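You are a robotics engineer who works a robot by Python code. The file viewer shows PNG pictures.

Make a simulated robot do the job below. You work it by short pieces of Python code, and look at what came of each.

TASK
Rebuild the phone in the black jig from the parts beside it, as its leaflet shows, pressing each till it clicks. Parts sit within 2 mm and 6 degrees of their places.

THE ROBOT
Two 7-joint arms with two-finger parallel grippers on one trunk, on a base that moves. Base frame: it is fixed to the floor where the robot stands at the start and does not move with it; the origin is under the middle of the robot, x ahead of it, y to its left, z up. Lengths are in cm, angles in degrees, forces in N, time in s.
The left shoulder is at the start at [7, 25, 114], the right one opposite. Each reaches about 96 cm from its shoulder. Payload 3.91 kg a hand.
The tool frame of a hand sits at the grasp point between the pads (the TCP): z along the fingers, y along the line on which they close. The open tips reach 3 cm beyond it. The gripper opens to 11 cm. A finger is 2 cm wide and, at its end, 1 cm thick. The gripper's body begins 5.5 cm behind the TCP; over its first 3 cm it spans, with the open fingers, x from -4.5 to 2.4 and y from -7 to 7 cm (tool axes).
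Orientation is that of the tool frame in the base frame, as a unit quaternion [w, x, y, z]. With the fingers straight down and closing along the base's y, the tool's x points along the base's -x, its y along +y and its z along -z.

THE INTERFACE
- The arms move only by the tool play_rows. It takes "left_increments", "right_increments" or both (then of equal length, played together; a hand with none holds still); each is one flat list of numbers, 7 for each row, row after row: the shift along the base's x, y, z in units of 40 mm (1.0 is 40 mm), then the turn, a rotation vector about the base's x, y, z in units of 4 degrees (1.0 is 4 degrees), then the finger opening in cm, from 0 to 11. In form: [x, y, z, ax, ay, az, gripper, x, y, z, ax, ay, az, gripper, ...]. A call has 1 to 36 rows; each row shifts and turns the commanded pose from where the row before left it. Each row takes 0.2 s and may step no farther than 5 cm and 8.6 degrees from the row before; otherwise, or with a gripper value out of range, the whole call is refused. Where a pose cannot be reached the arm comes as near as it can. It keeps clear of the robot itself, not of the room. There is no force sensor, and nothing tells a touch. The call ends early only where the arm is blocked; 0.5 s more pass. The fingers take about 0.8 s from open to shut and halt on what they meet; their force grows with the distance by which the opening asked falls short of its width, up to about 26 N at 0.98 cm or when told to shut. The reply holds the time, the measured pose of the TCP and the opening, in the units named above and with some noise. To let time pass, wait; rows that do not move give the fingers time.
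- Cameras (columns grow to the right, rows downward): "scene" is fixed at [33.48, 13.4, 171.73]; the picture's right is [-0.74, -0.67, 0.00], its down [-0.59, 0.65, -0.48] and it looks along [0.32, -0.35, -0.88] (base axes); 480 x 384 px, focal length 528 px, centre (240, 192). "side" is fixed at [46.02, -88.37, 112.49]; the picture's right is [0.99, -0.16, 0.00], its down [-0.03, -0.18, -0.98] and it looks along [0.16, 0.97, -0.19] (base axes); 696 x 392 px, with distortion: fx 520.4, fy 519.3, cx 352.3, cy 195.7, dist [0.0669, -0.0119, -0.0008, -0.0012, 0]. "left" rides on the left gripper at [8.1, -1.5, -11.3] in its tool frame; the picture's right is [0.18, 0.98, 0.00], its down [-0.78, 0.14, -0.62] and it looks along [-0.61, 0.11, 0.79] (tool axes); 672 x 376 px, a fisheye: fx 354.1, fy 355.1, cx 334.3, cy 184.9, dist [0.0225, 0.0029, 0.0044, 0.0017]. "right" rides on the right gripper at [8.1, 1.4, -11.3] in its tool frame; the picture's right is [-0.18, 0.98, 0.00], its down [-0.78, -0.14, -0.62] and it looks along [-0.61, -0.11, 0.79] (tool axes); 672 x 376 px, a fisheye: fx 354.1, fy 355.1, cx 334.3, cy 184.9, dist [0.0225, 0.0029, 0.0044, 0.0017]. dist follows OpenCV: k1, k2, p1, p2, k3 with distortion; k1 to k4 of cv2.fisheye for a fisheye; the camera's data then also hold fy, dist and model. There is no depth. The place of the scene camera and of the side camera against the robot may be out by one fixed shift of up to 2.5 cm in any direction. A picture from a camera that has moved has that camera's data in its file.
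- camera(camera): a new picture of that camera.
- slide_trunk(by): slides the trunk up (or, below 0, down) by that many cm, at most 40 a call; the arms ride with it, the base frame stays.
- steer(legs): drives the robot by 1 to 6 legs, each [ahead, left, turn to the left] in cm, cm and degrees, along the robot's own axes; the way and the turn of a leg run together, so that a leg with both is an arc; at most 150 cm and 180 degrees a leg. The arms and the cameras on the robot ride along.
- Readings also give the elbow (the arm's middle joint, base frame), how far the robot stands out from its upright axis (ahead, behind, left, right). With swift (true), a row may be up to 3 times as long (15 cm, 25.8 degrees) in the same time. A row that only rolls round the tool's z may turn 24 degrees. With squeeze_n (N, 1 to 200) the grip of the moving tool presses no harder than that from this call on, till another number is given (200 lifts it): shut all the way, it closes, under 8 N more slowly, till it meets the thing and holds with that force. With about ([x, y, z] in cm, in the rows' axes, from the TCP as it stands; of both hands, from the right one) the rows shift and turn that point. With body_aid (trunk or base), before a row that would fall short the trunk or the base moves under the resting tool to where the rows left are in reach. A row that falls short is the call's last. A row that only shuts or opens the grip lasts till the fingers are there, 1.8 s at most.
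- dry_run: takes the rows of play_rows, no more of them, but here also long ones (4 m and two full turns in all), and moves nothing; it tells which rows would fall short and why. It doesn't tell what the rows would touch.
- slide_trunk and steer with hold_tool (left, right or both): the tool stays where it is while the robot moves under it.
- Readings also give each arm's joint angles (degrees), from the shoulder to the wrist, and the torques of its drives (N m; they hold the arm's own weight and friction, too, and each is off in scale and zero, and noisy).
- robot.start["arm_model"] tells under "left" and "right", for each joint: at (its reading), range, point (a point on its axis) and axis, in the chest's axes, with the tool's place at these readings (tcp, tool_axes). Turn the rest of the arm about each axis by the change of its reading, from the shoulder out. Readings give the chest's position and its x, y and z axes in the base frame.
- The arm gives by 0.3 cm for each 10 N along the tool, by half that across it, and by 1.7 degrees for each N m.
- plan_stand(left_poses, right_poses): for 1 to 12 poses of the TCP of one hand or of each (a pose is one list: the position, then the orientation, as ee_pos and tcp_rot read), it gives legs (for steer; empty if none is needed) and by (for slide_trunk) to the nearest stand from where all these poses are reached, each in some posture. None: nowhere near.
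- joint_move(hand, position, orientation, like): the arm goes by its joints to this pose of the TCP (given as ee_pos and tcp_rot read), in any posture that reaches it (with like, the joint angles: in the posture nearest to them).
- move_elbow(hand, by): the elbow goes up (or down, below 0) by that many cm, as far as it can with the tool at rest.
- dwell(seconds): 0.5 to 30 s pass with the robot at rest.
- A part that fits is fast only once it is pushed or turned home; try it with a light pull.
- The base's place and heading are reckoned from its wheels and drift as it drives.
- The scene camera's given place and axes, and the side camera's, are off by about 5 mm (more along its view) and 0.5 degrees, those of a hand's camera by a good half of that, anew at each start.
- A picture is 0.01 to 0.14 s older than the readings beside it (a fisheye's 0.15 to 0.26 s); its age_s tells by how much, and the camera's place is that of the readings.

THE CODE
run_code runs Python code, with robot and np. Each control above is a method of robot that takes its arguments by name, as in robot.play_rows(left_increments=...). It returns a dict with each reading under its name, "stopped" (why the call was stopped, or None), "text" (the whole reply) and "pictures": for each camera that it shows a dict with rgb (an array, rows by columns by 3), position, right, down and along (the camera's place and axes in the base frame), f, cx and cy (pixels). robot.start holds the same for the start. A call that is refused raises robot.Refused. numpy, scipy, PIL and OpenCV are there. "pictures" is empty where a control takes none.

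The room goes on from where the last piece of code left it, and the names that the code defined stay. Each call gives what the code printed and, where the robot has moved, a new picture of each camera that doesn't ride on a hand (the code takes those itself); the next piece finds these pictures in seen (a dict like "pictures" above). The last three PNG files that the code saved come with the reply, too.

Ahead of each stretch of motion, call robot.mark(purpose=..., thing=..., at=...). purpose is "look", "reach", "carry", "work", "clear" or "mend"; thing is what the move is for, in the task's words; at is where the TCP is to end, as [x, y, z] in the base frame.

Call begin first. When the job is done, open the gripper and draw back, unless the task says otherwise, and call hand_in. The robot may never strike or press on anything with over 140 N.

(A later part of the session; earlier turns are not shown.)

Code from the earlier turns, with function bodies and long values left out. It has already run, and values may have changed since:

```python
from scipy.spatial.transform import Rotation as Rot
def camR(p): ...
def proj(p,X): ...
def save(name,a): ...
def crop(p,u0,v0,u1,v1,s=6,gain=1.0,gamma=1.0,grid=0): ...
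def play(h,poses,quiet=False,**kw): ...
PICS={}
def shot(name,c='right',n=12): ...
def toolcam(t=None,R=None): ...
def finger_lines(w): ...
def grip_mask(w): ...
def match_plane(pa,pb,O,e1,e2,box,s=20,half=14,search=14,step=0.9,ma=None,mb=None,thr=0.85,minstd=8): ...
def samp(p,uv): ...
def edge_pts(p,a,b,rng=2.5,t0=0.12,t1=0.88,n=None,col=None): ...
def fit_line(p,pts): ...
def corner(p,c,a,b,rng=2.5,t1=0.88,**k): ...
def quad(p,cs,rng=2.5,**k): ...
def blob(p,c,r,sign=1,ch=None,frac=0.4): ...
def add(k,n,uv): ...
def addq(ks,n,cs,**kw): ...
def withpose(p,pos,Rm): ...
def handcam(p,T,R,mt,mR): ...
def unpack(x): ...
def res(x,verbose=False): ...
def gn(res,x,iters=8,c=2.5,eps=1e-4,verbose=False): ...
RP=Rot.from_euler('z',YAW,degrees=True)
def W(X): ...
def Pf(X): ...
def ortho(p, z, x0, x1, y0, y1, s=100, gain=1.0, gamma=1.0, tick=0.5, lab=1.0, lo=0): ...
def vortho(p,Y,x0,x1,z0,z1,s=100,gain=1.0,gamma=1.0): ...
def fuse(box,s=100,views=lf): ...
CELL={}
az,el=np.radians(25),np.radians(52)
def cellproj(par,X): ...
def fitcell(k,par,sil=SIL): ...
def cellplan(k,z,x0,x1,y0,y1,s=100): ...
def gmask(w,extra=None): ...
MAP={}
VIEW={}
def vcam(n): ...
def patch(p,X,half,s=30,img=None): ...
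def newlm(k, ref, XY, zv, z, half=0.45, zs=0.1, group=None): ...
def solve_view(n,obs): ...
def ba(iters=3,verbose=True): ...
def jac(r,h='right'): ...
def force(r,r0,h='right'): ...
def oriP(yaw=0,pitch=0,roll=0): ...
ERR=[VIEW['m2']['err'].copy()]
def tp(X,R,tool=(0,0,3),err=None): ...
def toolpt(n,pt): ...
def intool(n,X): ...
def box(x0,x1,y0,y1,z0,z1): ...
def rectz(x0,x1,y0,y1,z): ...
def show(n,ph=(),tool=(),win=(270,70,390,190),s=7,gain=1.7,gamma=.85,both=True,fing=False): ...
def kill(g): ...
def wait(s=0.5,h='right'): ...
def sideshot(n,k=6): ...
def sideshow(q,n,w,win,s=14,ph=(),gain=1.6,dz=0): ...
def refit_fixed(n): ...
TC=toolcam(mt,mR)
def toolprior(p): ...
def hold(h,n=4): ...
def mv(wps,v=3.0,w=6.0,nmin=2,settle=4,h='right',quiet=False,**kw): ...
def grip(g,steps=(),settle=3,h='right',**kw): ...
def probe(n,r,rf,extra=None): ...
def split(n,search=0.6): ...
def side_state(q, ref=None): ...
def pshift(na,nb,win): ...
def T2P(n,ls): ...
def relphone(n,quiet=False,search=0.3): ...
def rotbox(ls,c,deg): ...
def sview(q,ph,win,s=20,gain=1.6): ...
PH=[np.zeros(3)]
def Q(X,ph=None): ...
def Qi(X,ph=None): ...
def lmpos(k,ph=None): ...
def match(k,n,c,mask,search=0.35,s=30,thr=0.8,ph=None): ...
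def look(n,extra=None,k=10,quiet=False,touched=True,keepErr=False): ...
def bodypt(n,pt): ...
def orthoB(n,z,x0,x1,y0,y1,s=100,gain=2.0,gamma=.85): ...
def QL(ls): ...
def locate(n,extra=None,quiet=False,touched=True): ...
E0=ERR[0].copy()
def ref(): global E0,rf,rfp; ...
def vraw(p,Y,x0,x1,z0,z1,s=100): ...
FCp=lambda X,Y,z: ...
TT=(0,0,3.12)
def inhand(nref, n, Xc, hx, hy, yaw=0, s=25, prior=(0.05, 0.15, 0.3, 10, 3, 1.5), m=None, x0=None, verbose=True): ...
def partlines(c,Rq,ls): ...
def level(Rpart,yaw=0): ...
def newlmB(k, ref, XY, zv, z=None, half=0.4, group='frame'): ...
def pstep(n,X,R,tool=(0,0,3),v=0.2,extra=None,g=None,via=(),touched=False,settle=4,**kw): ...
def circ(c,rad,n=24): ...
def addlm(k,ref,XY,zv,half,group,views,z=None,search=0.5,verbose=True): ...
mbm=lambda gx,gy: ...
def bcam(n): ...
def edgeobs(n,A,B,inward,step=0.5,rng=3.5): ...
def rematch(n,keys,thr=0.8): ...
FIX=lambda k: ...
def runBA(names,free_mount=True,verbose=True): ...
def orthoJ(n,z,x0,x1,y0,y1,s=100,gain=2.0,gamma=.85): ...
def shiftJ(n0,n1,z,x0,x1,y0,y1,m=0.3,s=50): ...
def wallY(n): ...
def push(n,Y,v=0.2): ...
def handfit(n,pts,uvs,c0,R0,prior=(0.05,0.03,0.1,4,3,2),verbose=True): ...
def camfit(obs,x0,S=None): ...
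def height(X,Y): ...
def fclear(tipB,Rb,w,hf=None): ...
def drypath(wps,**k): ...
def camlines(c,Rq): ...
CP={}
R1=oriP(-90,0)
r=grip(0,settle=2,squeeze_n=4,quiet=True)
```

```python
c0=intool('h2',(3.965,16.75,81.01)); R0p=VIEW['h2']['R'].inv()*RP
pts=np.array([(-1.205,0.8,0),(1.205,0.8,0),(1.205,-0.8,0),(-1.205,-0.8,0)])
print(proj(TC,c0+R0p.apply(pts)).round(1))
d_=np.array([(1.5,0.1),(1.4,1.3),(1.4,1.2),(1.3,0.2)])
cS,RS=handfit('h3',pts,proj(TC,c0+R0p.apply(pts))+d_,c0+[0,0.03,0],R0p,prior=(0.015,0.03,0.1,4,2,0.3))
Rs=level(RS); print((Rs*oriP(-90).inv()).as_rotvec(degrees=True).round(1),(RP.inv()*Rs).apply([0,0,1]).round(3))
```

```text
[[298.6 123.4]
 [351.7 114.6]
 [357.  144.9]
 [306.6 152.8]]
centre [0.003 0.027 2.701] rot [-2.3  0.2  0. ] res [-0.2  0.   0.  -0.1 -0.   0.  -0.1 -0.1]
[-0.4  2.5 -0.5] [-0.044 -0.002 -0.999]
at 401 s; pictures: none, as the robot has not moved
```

```python
Rp=oriP(-90.2,0); EX=[(x,y,z) for x in(-0.9,0.9) for y in(-1.3,1.3) for z in(2.6,3.1)]
ERR[0]=VIEW['h2']['err'].copy()
robot.mark(purpose='carry',thing='shield',at=tp(Q((4.98,0,82.12)),Rp,TT).round(1).tolist())
r=mv([(tp((3.97,16.5,82.2),R1,TT),R1,None,1.2),(tp((4.2,13.5,83.6),R1,TT),R1,None,2.2),(tp(Q((4.9,1.5,83.6)),Rp,TT),Rp,None,2.6),(tp(Q((4.96,0,82.8)),Rp,TT),Rp,None,1.0)],quiet=True,settle=4)
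MAP['g5']['alive']=False
look('h4',extra=EX); print(bodypt('h4',cS),bodypt('h4',TT), r['right_width'])
save('a.png',show('h4',ph=QL(rectz(3.78,6.18,-.8,.8,82.02)),tool=partlines(cS,RS,rectz(-1.205,1.205,-.8,.8,0)),win=(270,80,390,180)))
```

```text
h4 fixed 2 phone 14 rms 0.51 bad ['w2', 'g8'] sd [0.033 0.027 0.03 ] err [-0.043  0.138  0.381] rot [-0.26  0.18  0.08] PH [-0.04  0.04 -0.4 ]
[ 4.95249876 -0.0973061  83.11544954] [ 4.92451841 -0.10264117 82.69678359] 2.37
at 404 s; pictures: scene, side, a.png
```

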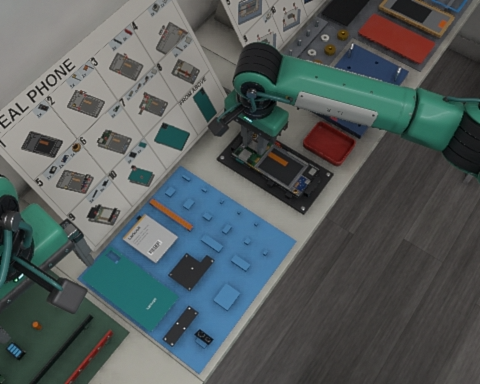

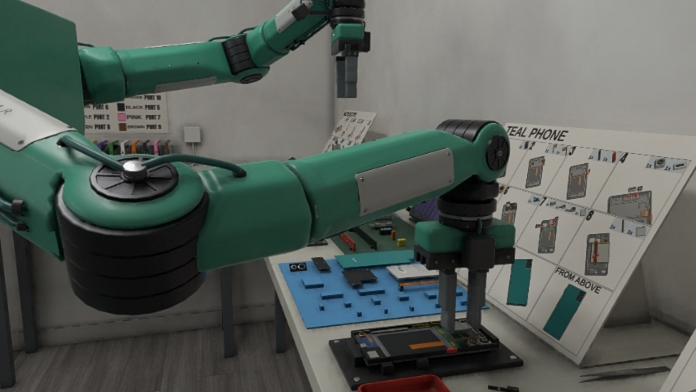

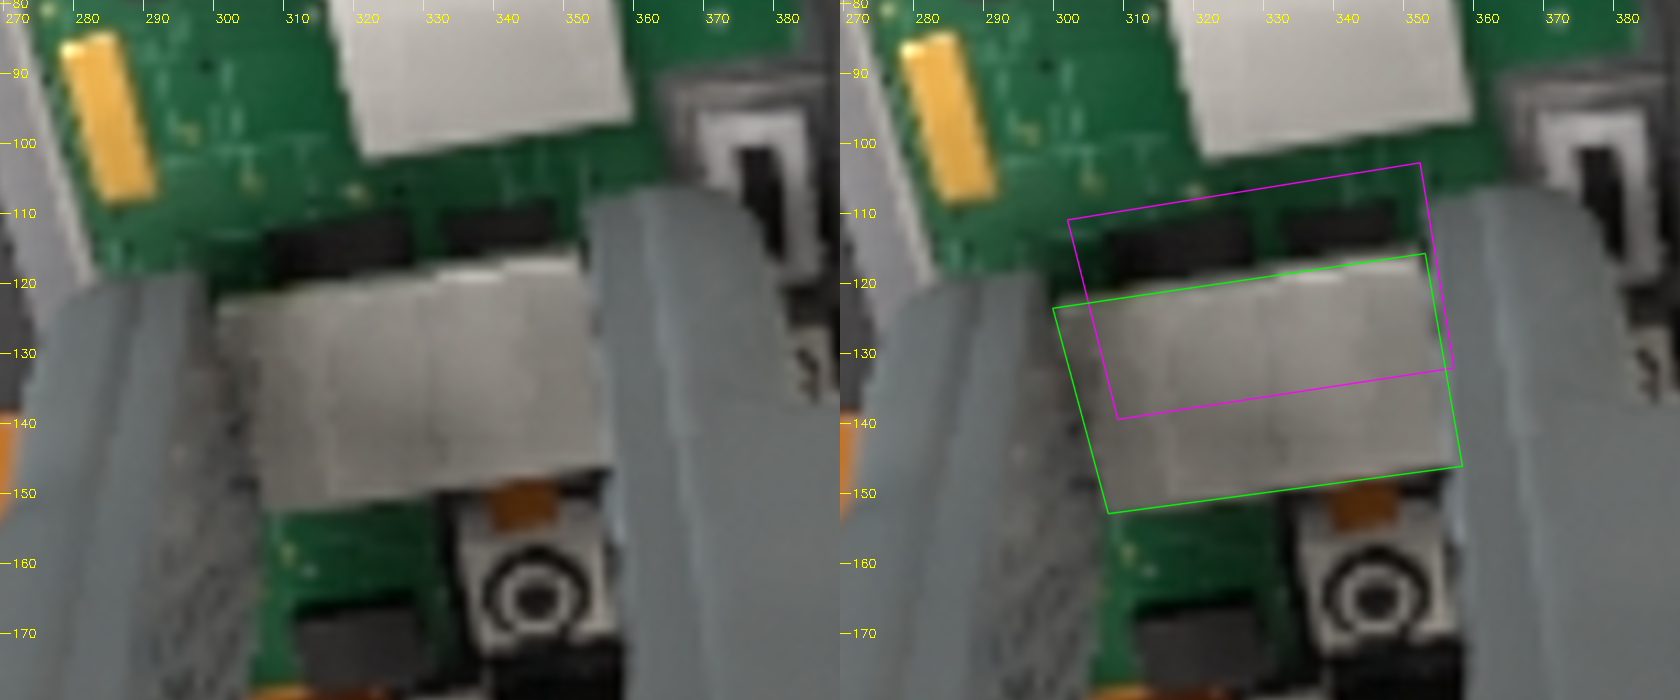

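```python
ref()
r=pstep('h5',(4.98,0.02,82.50),Rp,cS,v=0.25,extra=EX,via=[((4.98,0.03,82.8),0.35)])
print(bodypt('h5',TT))
save('a.png',show('h5',ph=QL(rectz(3.78,6.18,-.8,.8,82.02)),tool=partlines(cS,RS,rectz(-1.205,1.205,-.8,.8,0)),win=(270,80,390,180)))
```

```text
h5 cmd [4.98e+00 2.00e-02 8.25e+01] F [ 1.2  1.3 -0.9] pt on body [4.9710e+00 6.5000e-02 8.2513e+01] w 2.37 PH [-0.04  0.03 -0.39] n 15 
[4.94292492e+00 5.94750657e-02 8.20946257e+01]
at 406 s; pictures: scene, side, a.png
```

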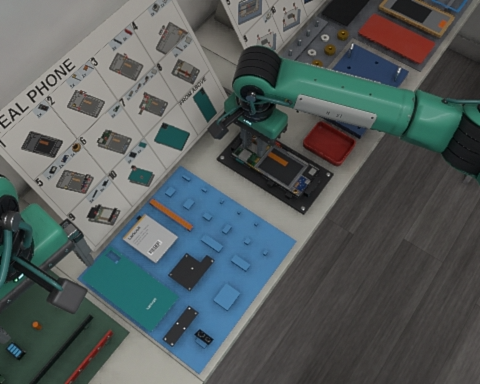

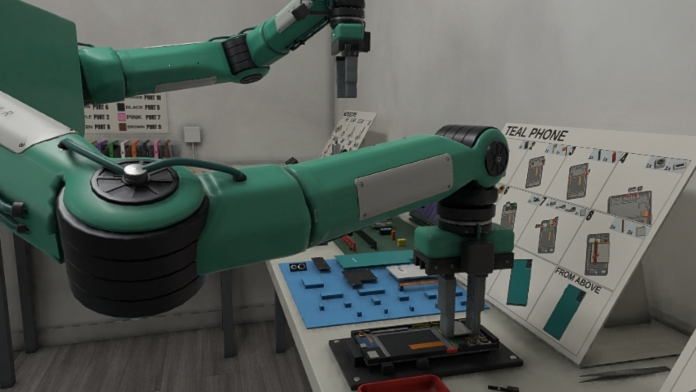

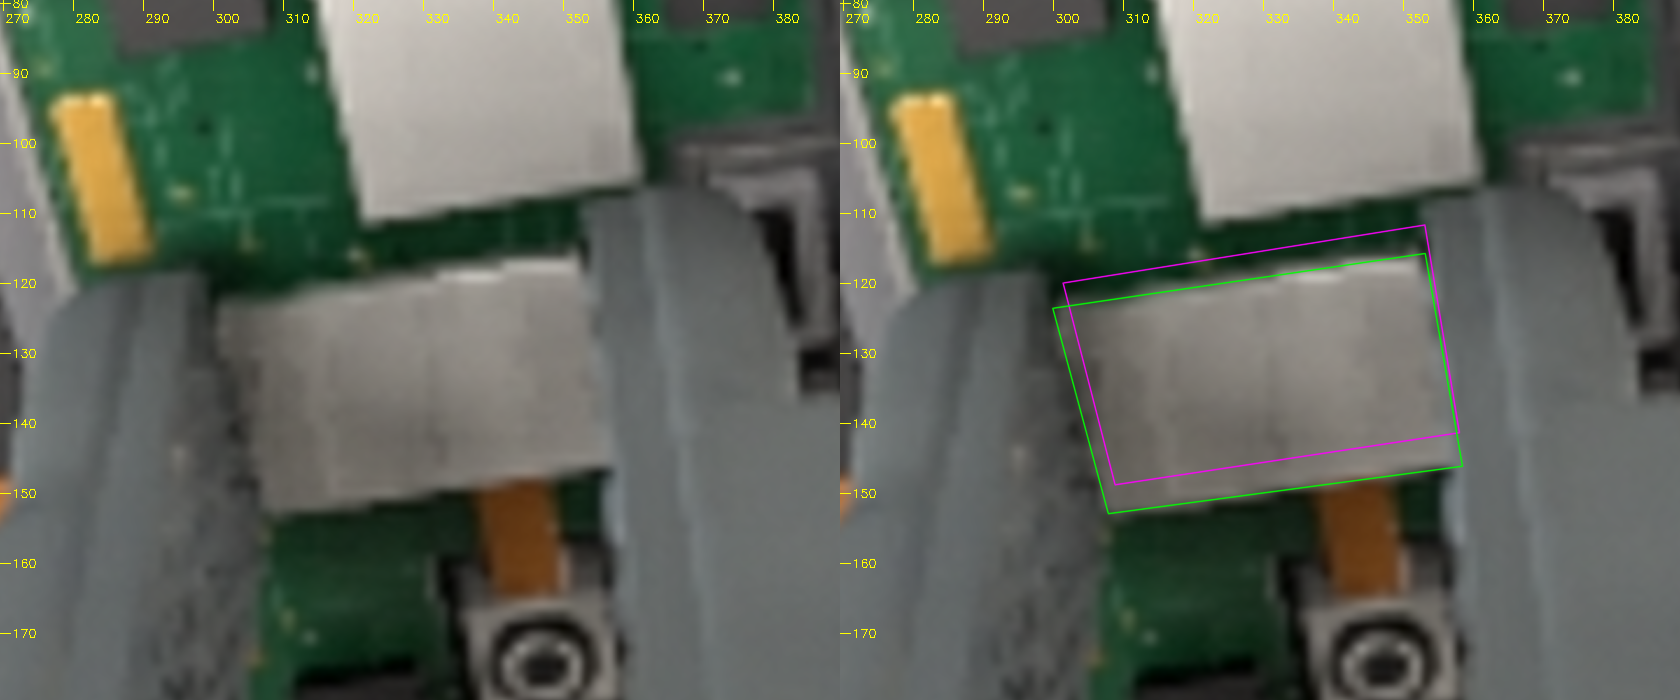

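```python
np.set_printoptions(suppress=True)
p=tp(Q((5.0,-0.04,82.51)),Rp,cS,err=E0)
up=[(p+[0,0,z],Rp,2.9) for z in(0.15,0.4,0.5,0.5,0.5,0.5,0.5)]
r=play('right',[(p,Rp,0)]*3+[(p,Rp,g) for g in(2.8,2.9,2.9,2.9)]+up,True)
look('h6',extra=EX,keepErr=True); print(bodypt('h6',TT))
save('a.png',orthoB('h6',82.18,2.4,7.6,-2.6,2.6,200,1.8))
```

```text
h6 fixed 2 phone 13 rms 0.5 bad ['nL', 'u8', 'w3'] sd [0.035 0.027 0.034] err [-0.026  0.194  0.43 ] rot [ 0.09  0.12 -0.16] PH [-0.04  0.03 -0.44]
[ 4.99011362  0.02677011 82.64037588]
at 409 s; pictures: scene, side, a.png
```

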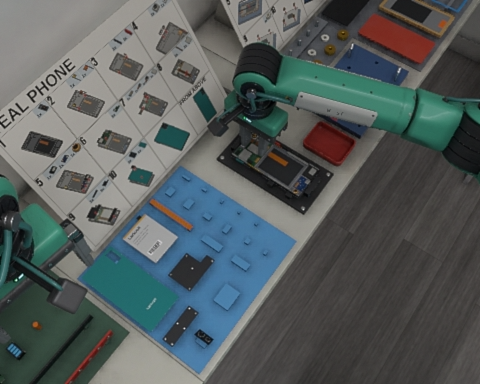

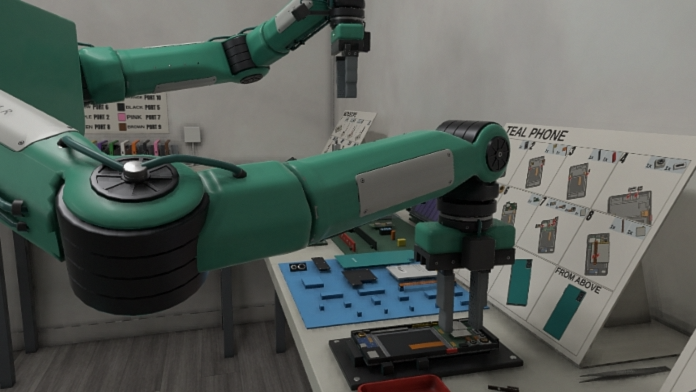

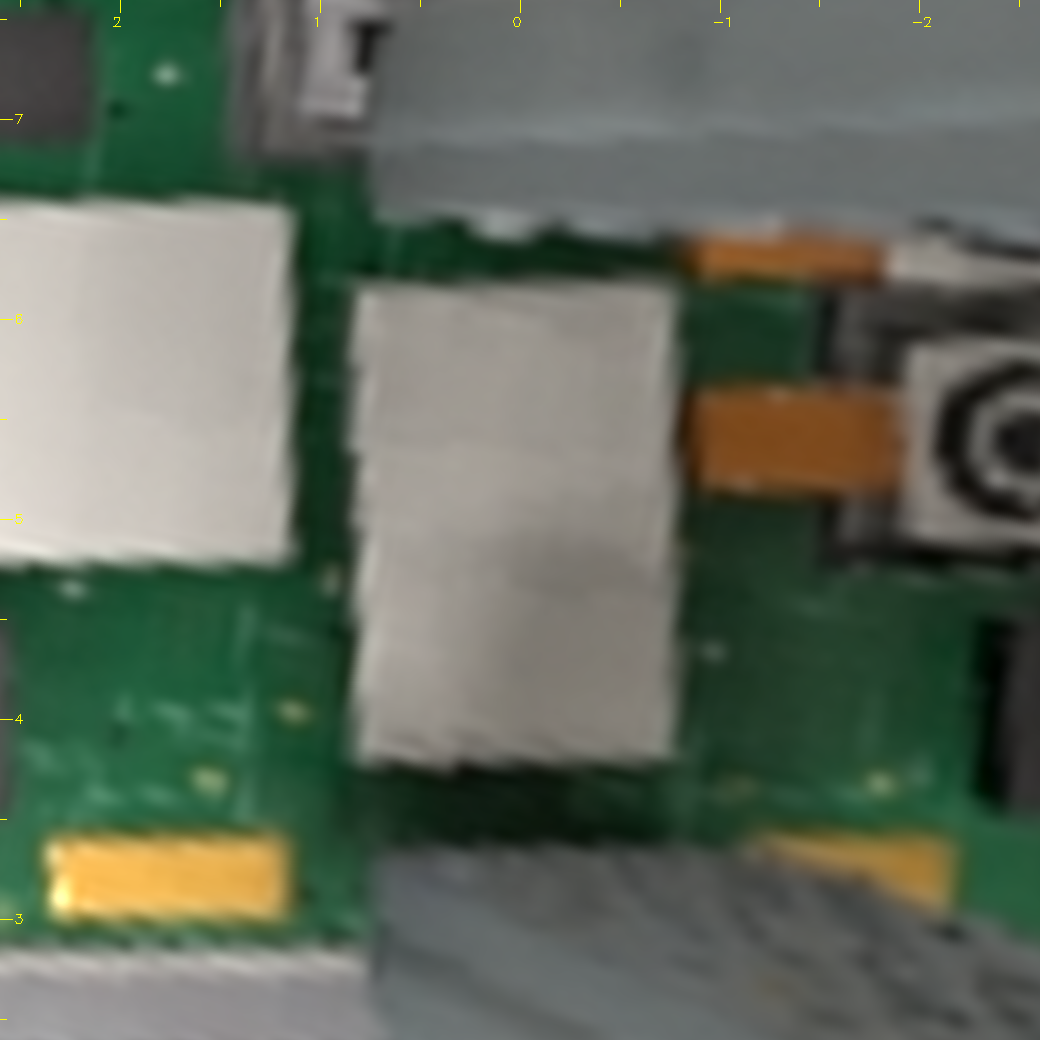

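```python
FP=np.array([0.1,0,3.12])
robot.mark(purpose='work',thing='shield',at=tp(Q((4.98,0,82.02)),Rp,FP,err=E0).round(1).tolist())
p=tp(Q((4.98,-0.03,82.55)),Rp,FP,err=E0)
r=play('right',[(p,Rp,0)]*4,True,squeeze_n=200)
rf=r
r=pstep('h7',(4.98,-0.03,81.4),Rp,FP,v=0.15)
```

```text
h7 cmd [ 4.98 -0.03 81.4 ] F [ 0.1 -0.3  7.6] pt on body [ 4.992  0.039 81.936] w 0.0 PH [-0.04  0.03 -0.46] n 18
at 414 s; pictures: scene, side
```

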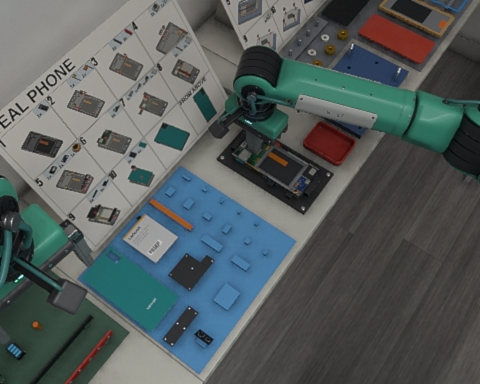

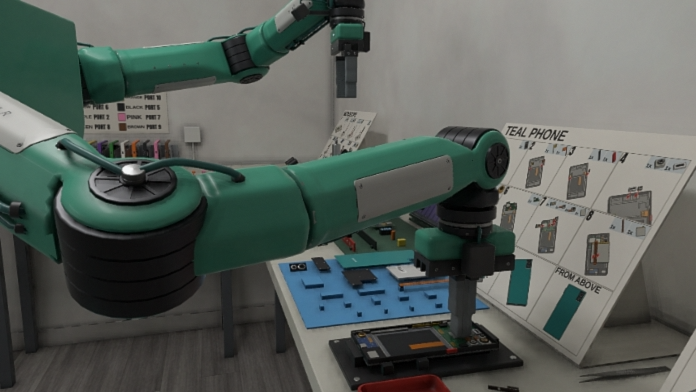

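```python
r=pstep('h8',(4.98,-0.03,81.26),Rp,FP,v=0.15,settle=2)
robot.mark(purpose='clear',thing='shield',at=tp(Q((5.0,1.2,84.0)),Rp,TT,err=E0).round(1).tolist())
r=mv([(tp(Q((4.98,-0.03,82.4)),Rp,FP,err=E0),Rp,0,0.6),(tp(Q((5.0,1.2,84.0)),Rp,TT,err=E0),Rp,5.0,0.8)],quiet=True,settle=4)
look('h9')
save('a.png',np.hstack([orthoB(n,82.18,2.6,7.6,-2.2,2.2,180,1.8) for n in ('h6','h9')]))
print(Pf(vcam('h6')['position']),Pf(vcam('h9')['position']))
```

```text
h8 cmd [ 4.98 -0.03 81.26] F [-0.8 -0.9 10.9] pt on body [ 4.992  0.043 81.933] w 0.0 PH [-0.03  0.02 -0.46] n 17 
h9 fixed 5 phone 15 rms 0.55 bad ['sFL', 'sp2', 'u8', 'w2'] sd [0.019 0.017 0.024] err [0.05  0.277 0.497] rot [-0.1   0.12 -0.16] PH [-0.01  0.01 -0.43]
[ 6.68624643  7.91208522 97.05633236] [ 6.81599836  9.25394022 98.50437106]
at 417 s; pictures: scene, side, a.png
```

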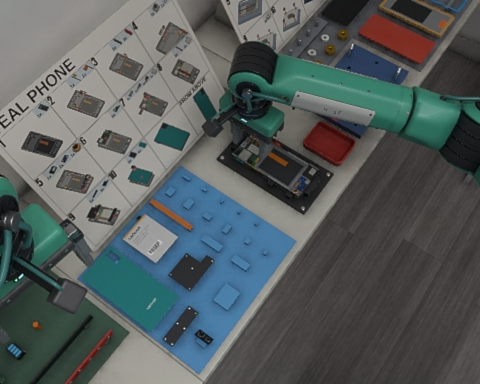

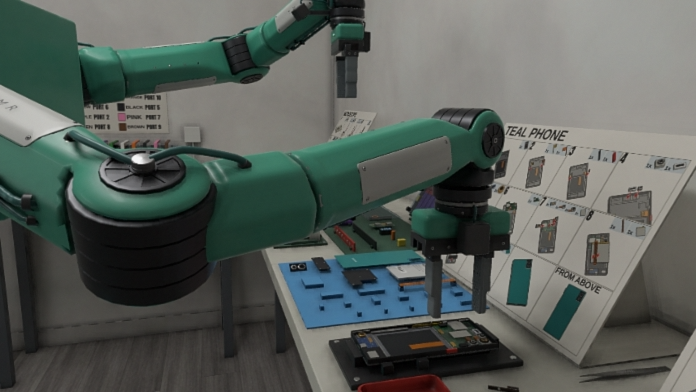

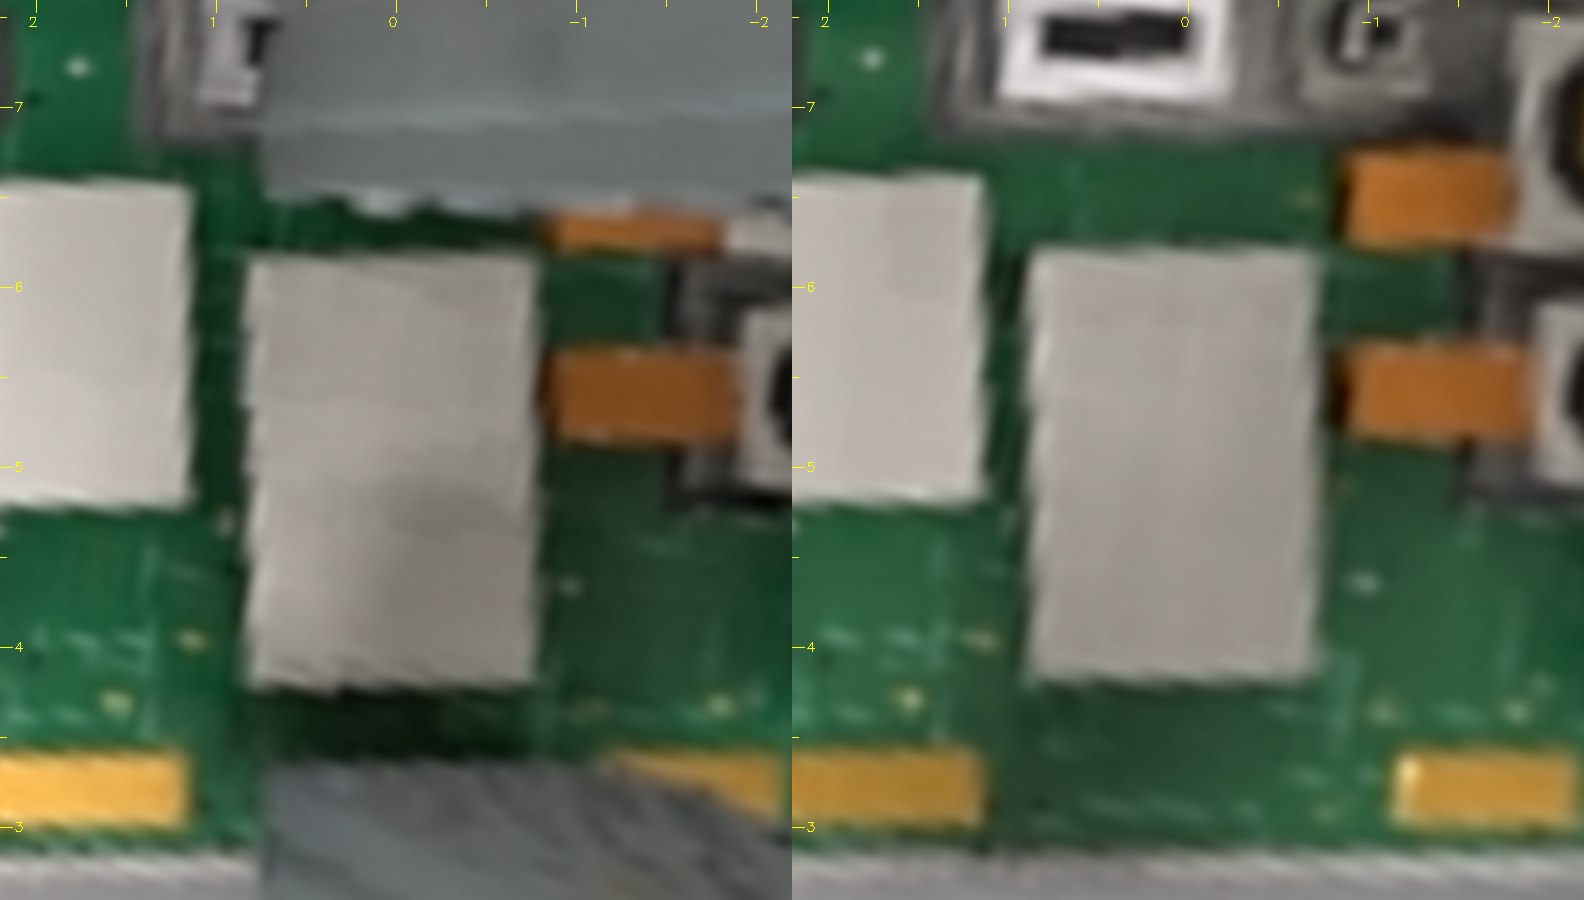

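```python
sd=sideshot('sd12',24)
def orthoS(p,z,x0,x1,y0,y1,s=100,gain=1.6,gamma=.85,ph=None):
    ph=PH[0] if ph is None else ph; Rz=Rot.from_euler('z',-ph[2],degrees=True)
    return ortho(withpose(p,W(Qi(Pf(p['position']),ph)),camR(p)@Rz.as_matrix().T),z,x0,x1,y0,y1,s,gain,gamma)
save('a.png',np.hstack([orthoS(sd,82.0,2.4,8.4,-4,4,110),orthoB('h9',82.0,2.4,8.4,-4,4,110,1.6)]))
```

```text
at 417 s; pictures: a.png
```

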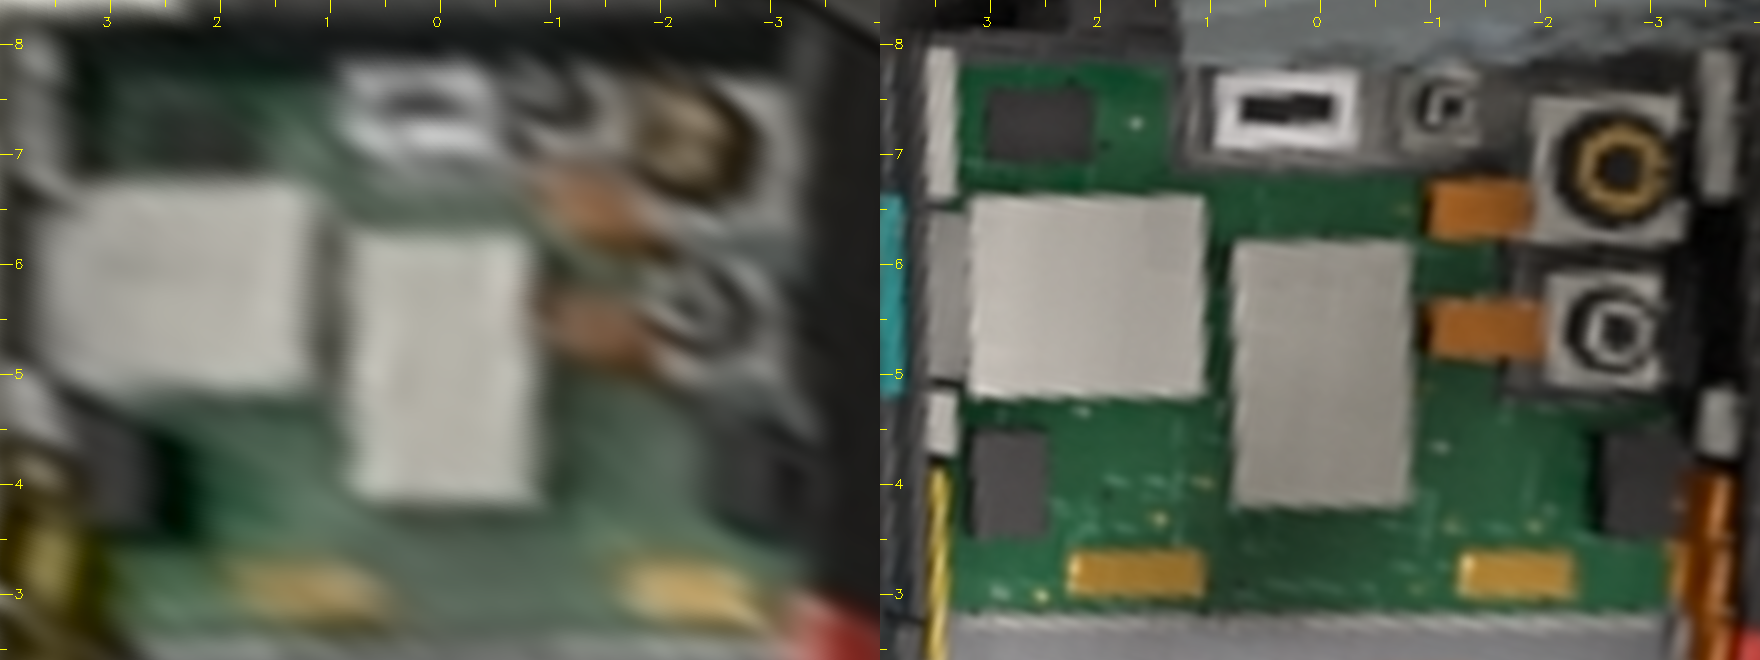

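```python
robot.mark(purpose='reach',thing='battery',at=tp((9.6,26.8,80.75),R1,TT).round(1).tolist())
r=mv([(tp((9.2,23.5,84.4),R1,TT),R1,9.4,4.5),(tp((9.6,26.8,82.4),R1,TT),R1,9.4,2.0)],quiet=True,settle=4)
look('a1'); print(toolpt('a1',TT))
save('a.png',ortho(vcam('a1'),81.16,4.5,15.5,19,31,100,1.2,.85))
save('b.png',crop(vcam('a1'),0,0,672,376,2,1.3,.85))
```

```text
a1 fixed 8 phone 0 rms 0.38 bad ['baNL'] sd [0.016 0.018 0.025] err [-0.007  0.306  0.45 ] rot [-0.12  0.16 -0.28] PH [-0.01  0.01 -0.43]
[ 9.53454525 26.82313684 82.35336923]
at 420 s; pictures: scene, side, a.png, b.png
```

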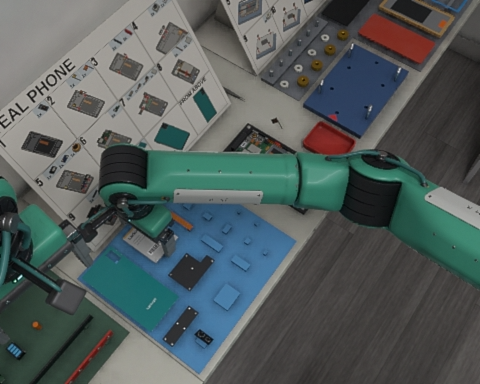

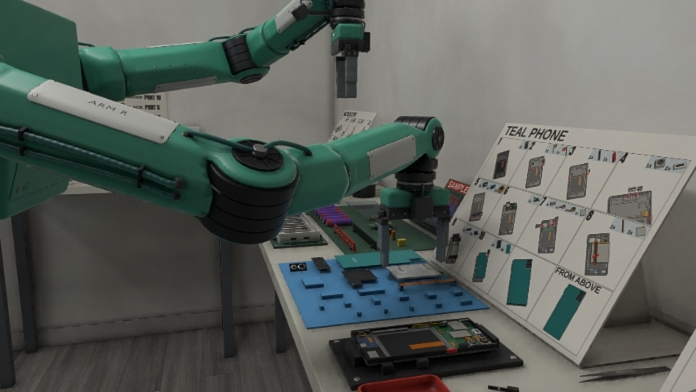

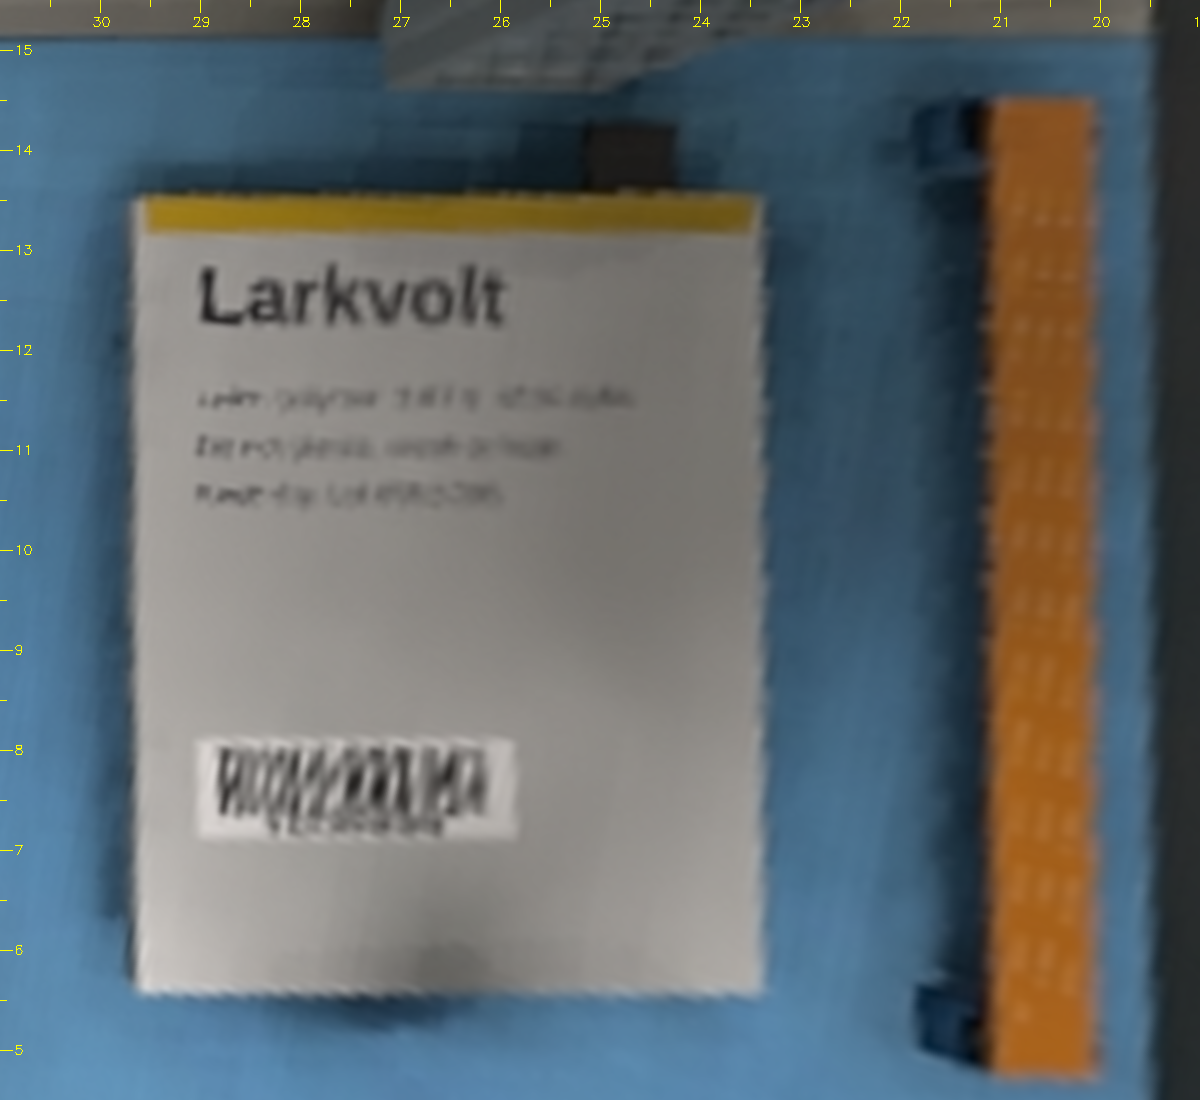

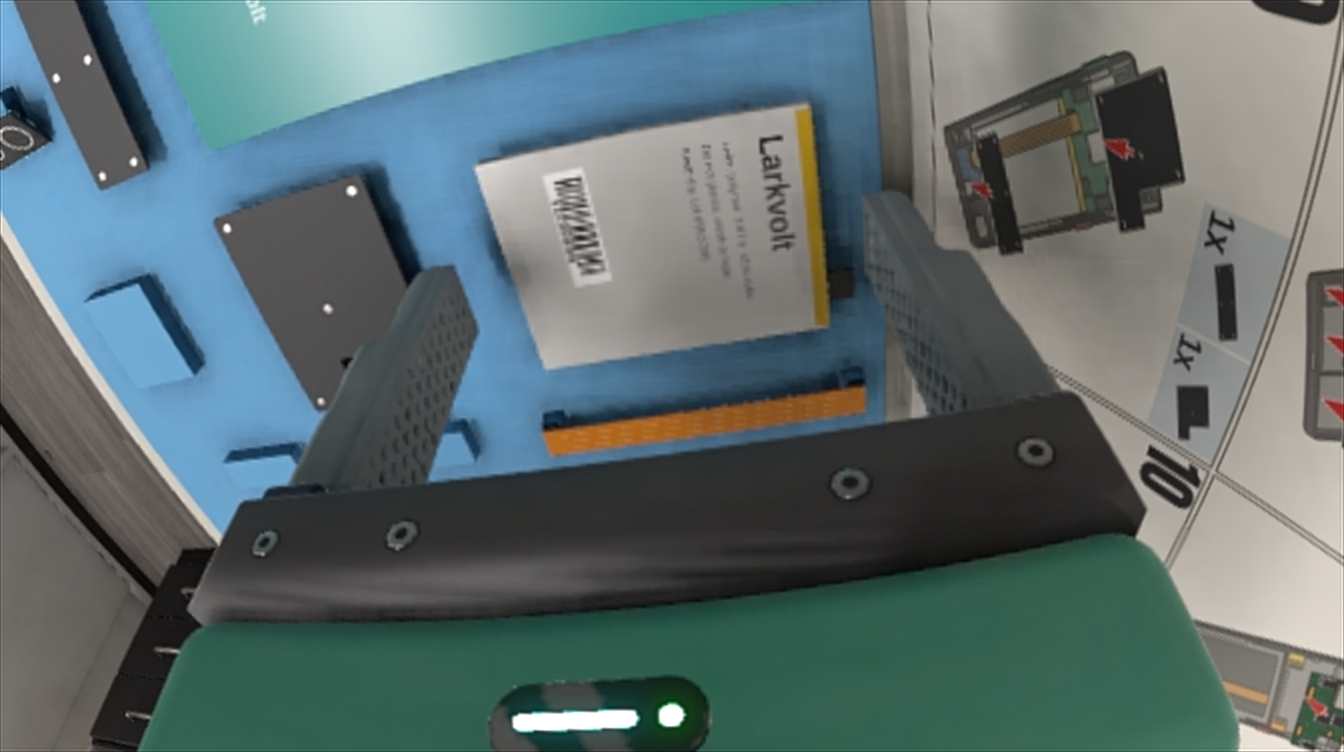

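```python
r=mv([(tp((9.56,26.8,81.5),R1,TT),R1,8.7,0.8),(tp((9.56,26.8,80.74),R1,TT),R1,8.6)],v=0.6,quiet=True,settle=4)
look('a2'); print(toolpt('a2',TT), r['right_width'])
r=grip(0,settle=2,squeeze_n=8,quiet=True); print(r['right_width'])
kill('battery')
shot('a3',n=8); VIEW['a3']=dict(VIEW['a2']); VIEW['a3']['w']=r['right_width']+0.05
cB,RB=inhand('a2','a3',(9.56,26.52,81.16),3.6,3.3,s=15)
save('a.png',np.vstack([crop(PICS[n]['rgb'],220,50,440,200,5,1.5,.8,grid=10) for n in ['a2','a3']]))
```

```text
a2 fixed 8 phone 0 rms 0.49 bad [] sd [0.014 0.017 0.023] err [-0.064  0.25   0.466] rot [-0.03  0.18 -0.27] PH [-0.01  0.01 -0.43]
[ 9.49295026 26.74384448 80.75617485] 8.64
7.98
centre in tool [-0.267  0.031  2.74 ] was [-0.224  0.067  2.716] rot about tool xyz [-0.2 -0.2 -0.1] sd [0.01 0.   0.02 0.34 0.21 0.16] rms 0.23714285714285718
at 424 s; pictures: scene, side, a.png
```

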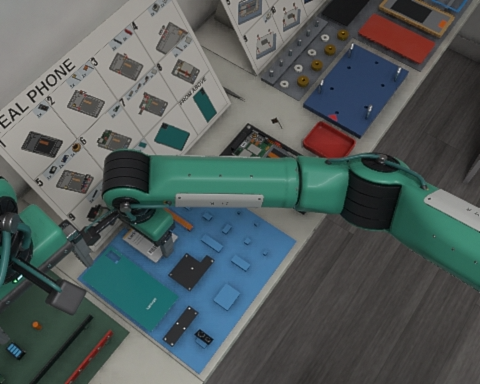

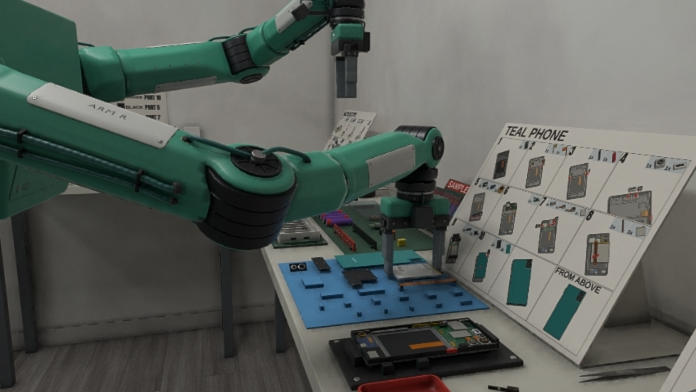

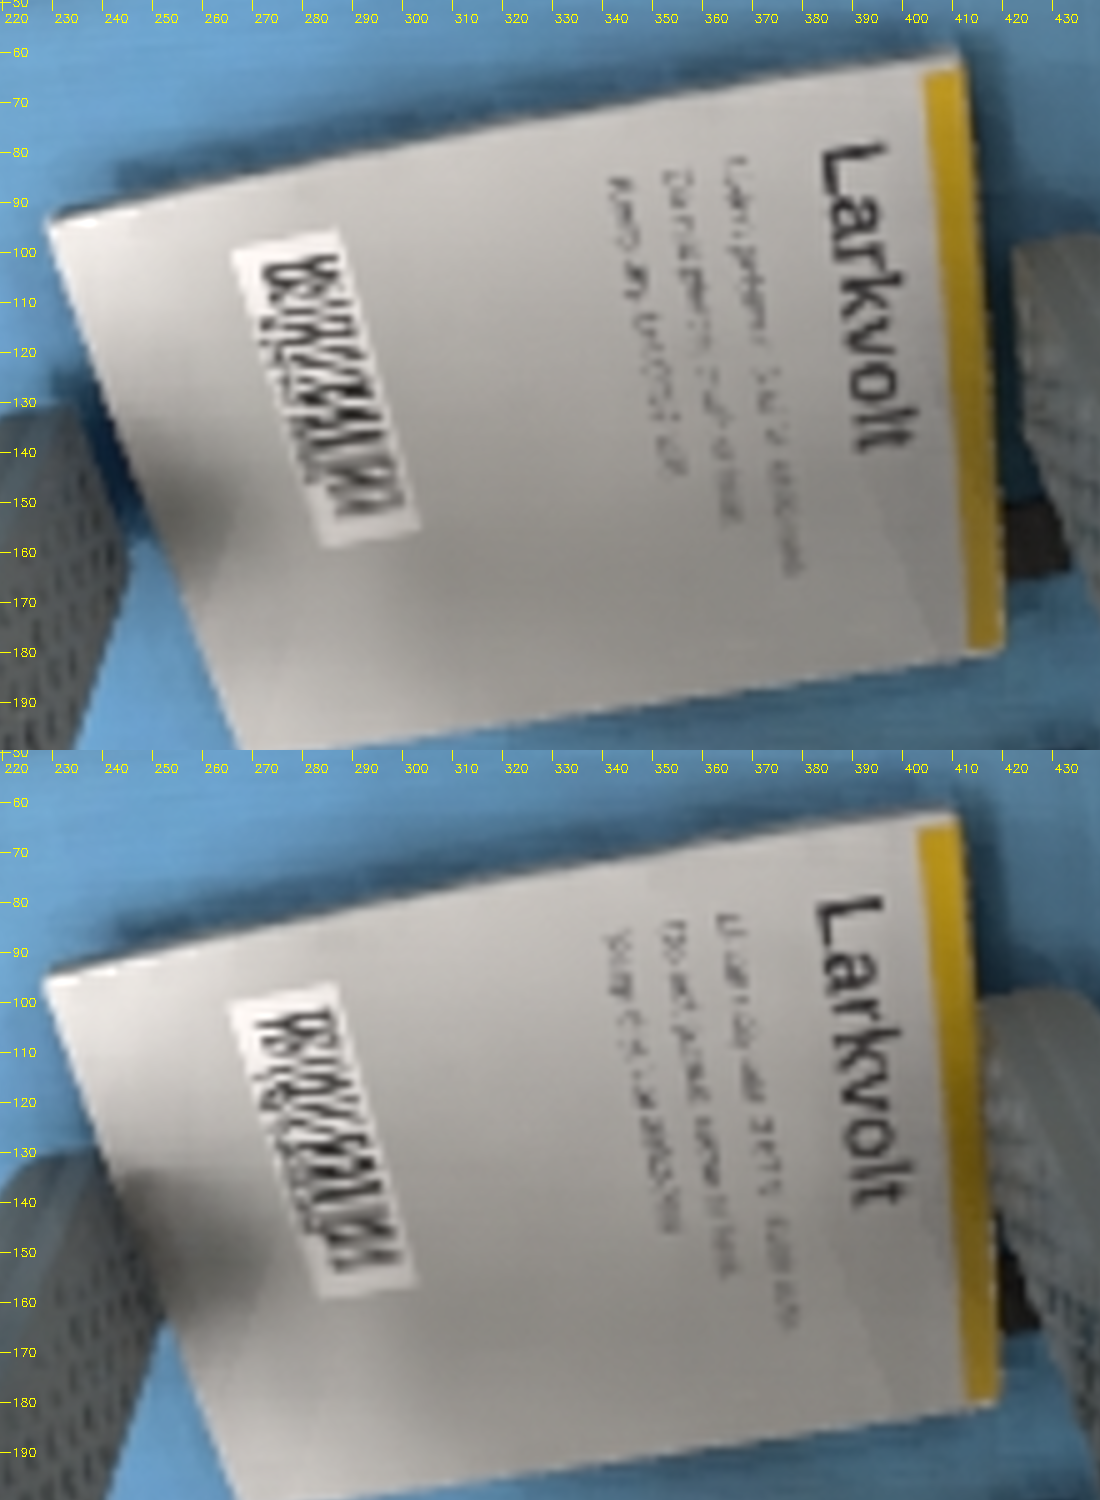

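```python
Rb_=level(RB); print((Rb_*oriP(-90).inv()).as_rotvec(degrees=True).round(2))
EX=[tuple(cB+RB.apply((x,y,z))) for x in(-4.1,4.1) for y in(-3.25,3.25) for z in(0,-0.4)]
kill('pad')
robot.mark(purpose='carry',thing='battery',at=tp(Q((-1.42,0,82.3)),Rb_,cB).round(1).tolist())
r=mv([(tp((9.4,26.2,83.0),R1,cB),R1,None,1.2),(tp((8.0,22.5,84.6),R1,cB),R1,None,2.5),(tp(Q((-0.8,1.8,84.4)),Rb_,cB),Rb_,None,3.2),(tp(Q((-1.42,0,83.2)),Rb_,cB),Rb_,None,1.0)],quiet=True,settle=4)
look('a4',extra=EX); print(r['right_width'])
cB,RB=inhand('a2','a4',(9.56,26.52,81.16),3.6,2.9,s=15); print(bodypt('a4',cB),bodypt('a4',TT))
save('a.png',show('a4',ph=QL(rectz(-5.42,2.58,-3.14,3.14,82.02)),tool=partlines(cB,RB,rectz(-4,4,-3.14,3.14,0)),win=(170,20,500,230),s=4,both=False))
```

```text
[ 0.13  0.43 -0.83]
a4 fixed 3 phone 5 rms 0.42 bad ['u8'] sd [0.021 0.019 0.022] err [0.004 0.219 0.522] rot [-0.02  0.33  0.05] PH [ 0.03  0.04 -0.36]
7.98
centre in tool [-0.278  0.031  2.746] was [-0.224  0.067  2.716] rot about tool xyz [-0.1 -0.3 -0. ] sd [0.01 0.   0.01 0.27 0.33 0.12] rms 0.4285714285714286
[-1.40311053 -0.07180094 83.25030886] [-1.43688437  0.20805821 82.87750415]
at 428 s; pictures: scene, side, a.png
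```

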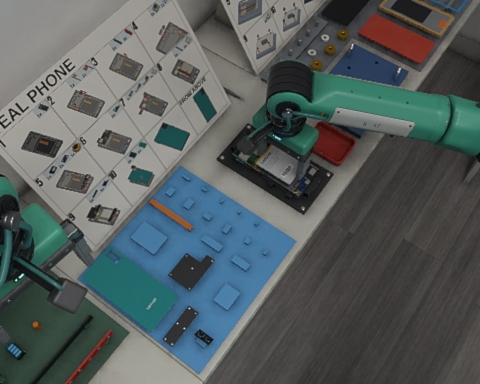

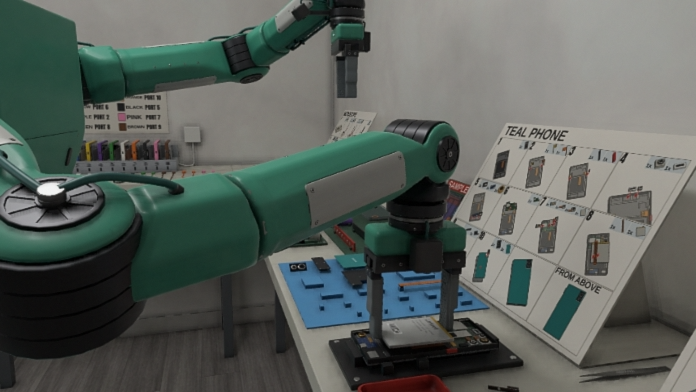

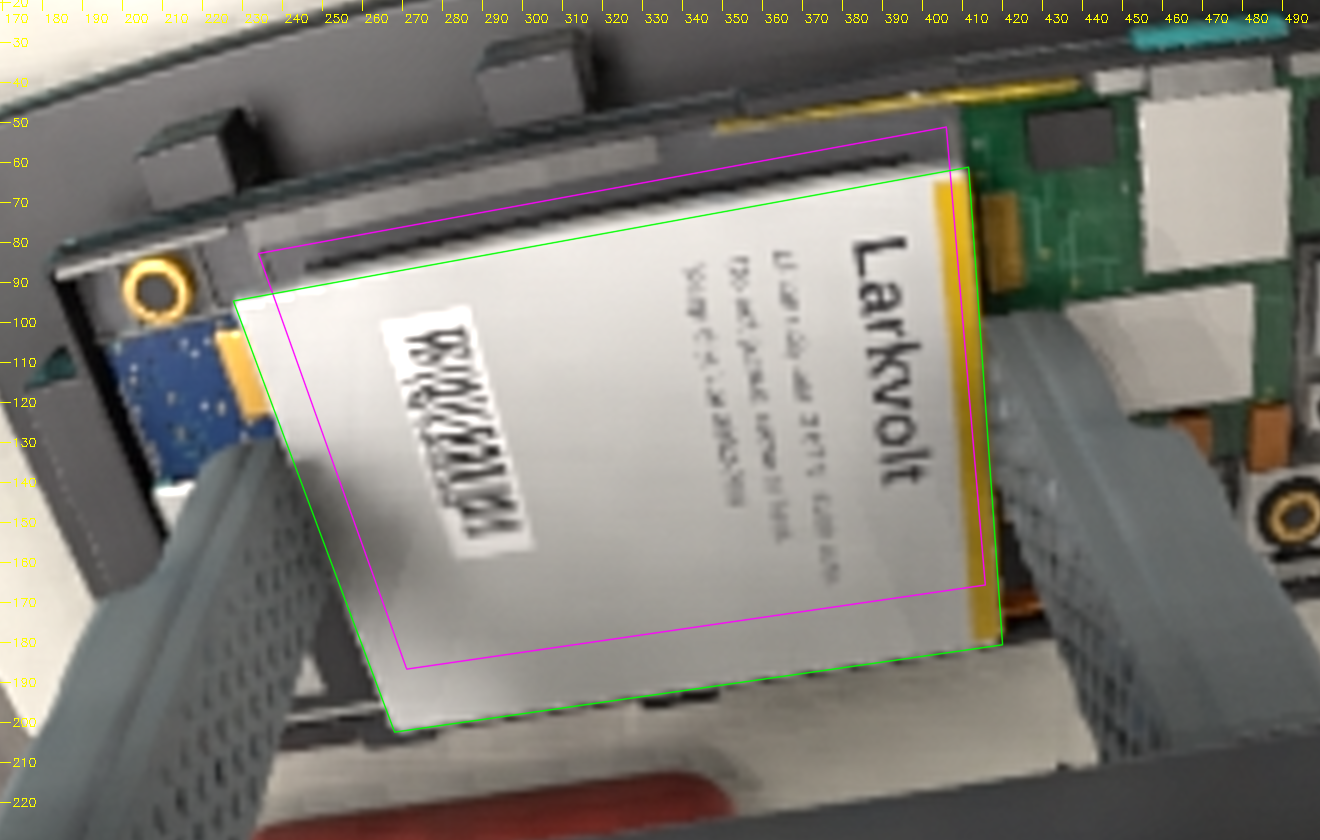

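```python
def partyaw(n,Rq):
    M=(Rot.from_euler('z',-VIEW[n]['ph'][2],degrees=True)*RP.inv()*VIEW[n]['R']*Rq); return M.as_rotvec(degrees=True).round(2)
print(partyaw('a4',RB))
ref(); Rb_=RP*Rot.from_euler('z',PH[0][2],degrees=True)*Rot.from_rotvec(-np.radians(partyaw('a4',RB)))*Rot.from_euler('z',-PH[0][2],degrees=True)*RP.inv()*Rb_
r=pstep('a5',(-1.42,0.0,82.40),Rb_,cB,v=0.2,extra=EX,via=[((-1.42,0.0,82.75),0.3)])
print(partyaw('a5',RB),bodypt('a5',TT))
save('a.png',show('a5',ph=QL(rectz(-5.42,2.58,-3.14,3.14,82.38)),tool=partlines(cB,RB,rectz(-4,4,-3.14,3.14,0)),win=(170,20,500,230),s=4,both=False))
```

```text
[-0.11  0.43 -0.13]
a5 cmd [-1.42  0.   82.4 ] F [-0.1  0.4 -0.7] pt on body [-1.41  -0.045 82.423] w 7.98 PH [ 0.03  0.04 -0.34] n 7 
[-0.18 -0.12 -0.12] [-1.43995666  0.23408937 82.04945494]
at 430 s; pictures: scene, side, a.png
```

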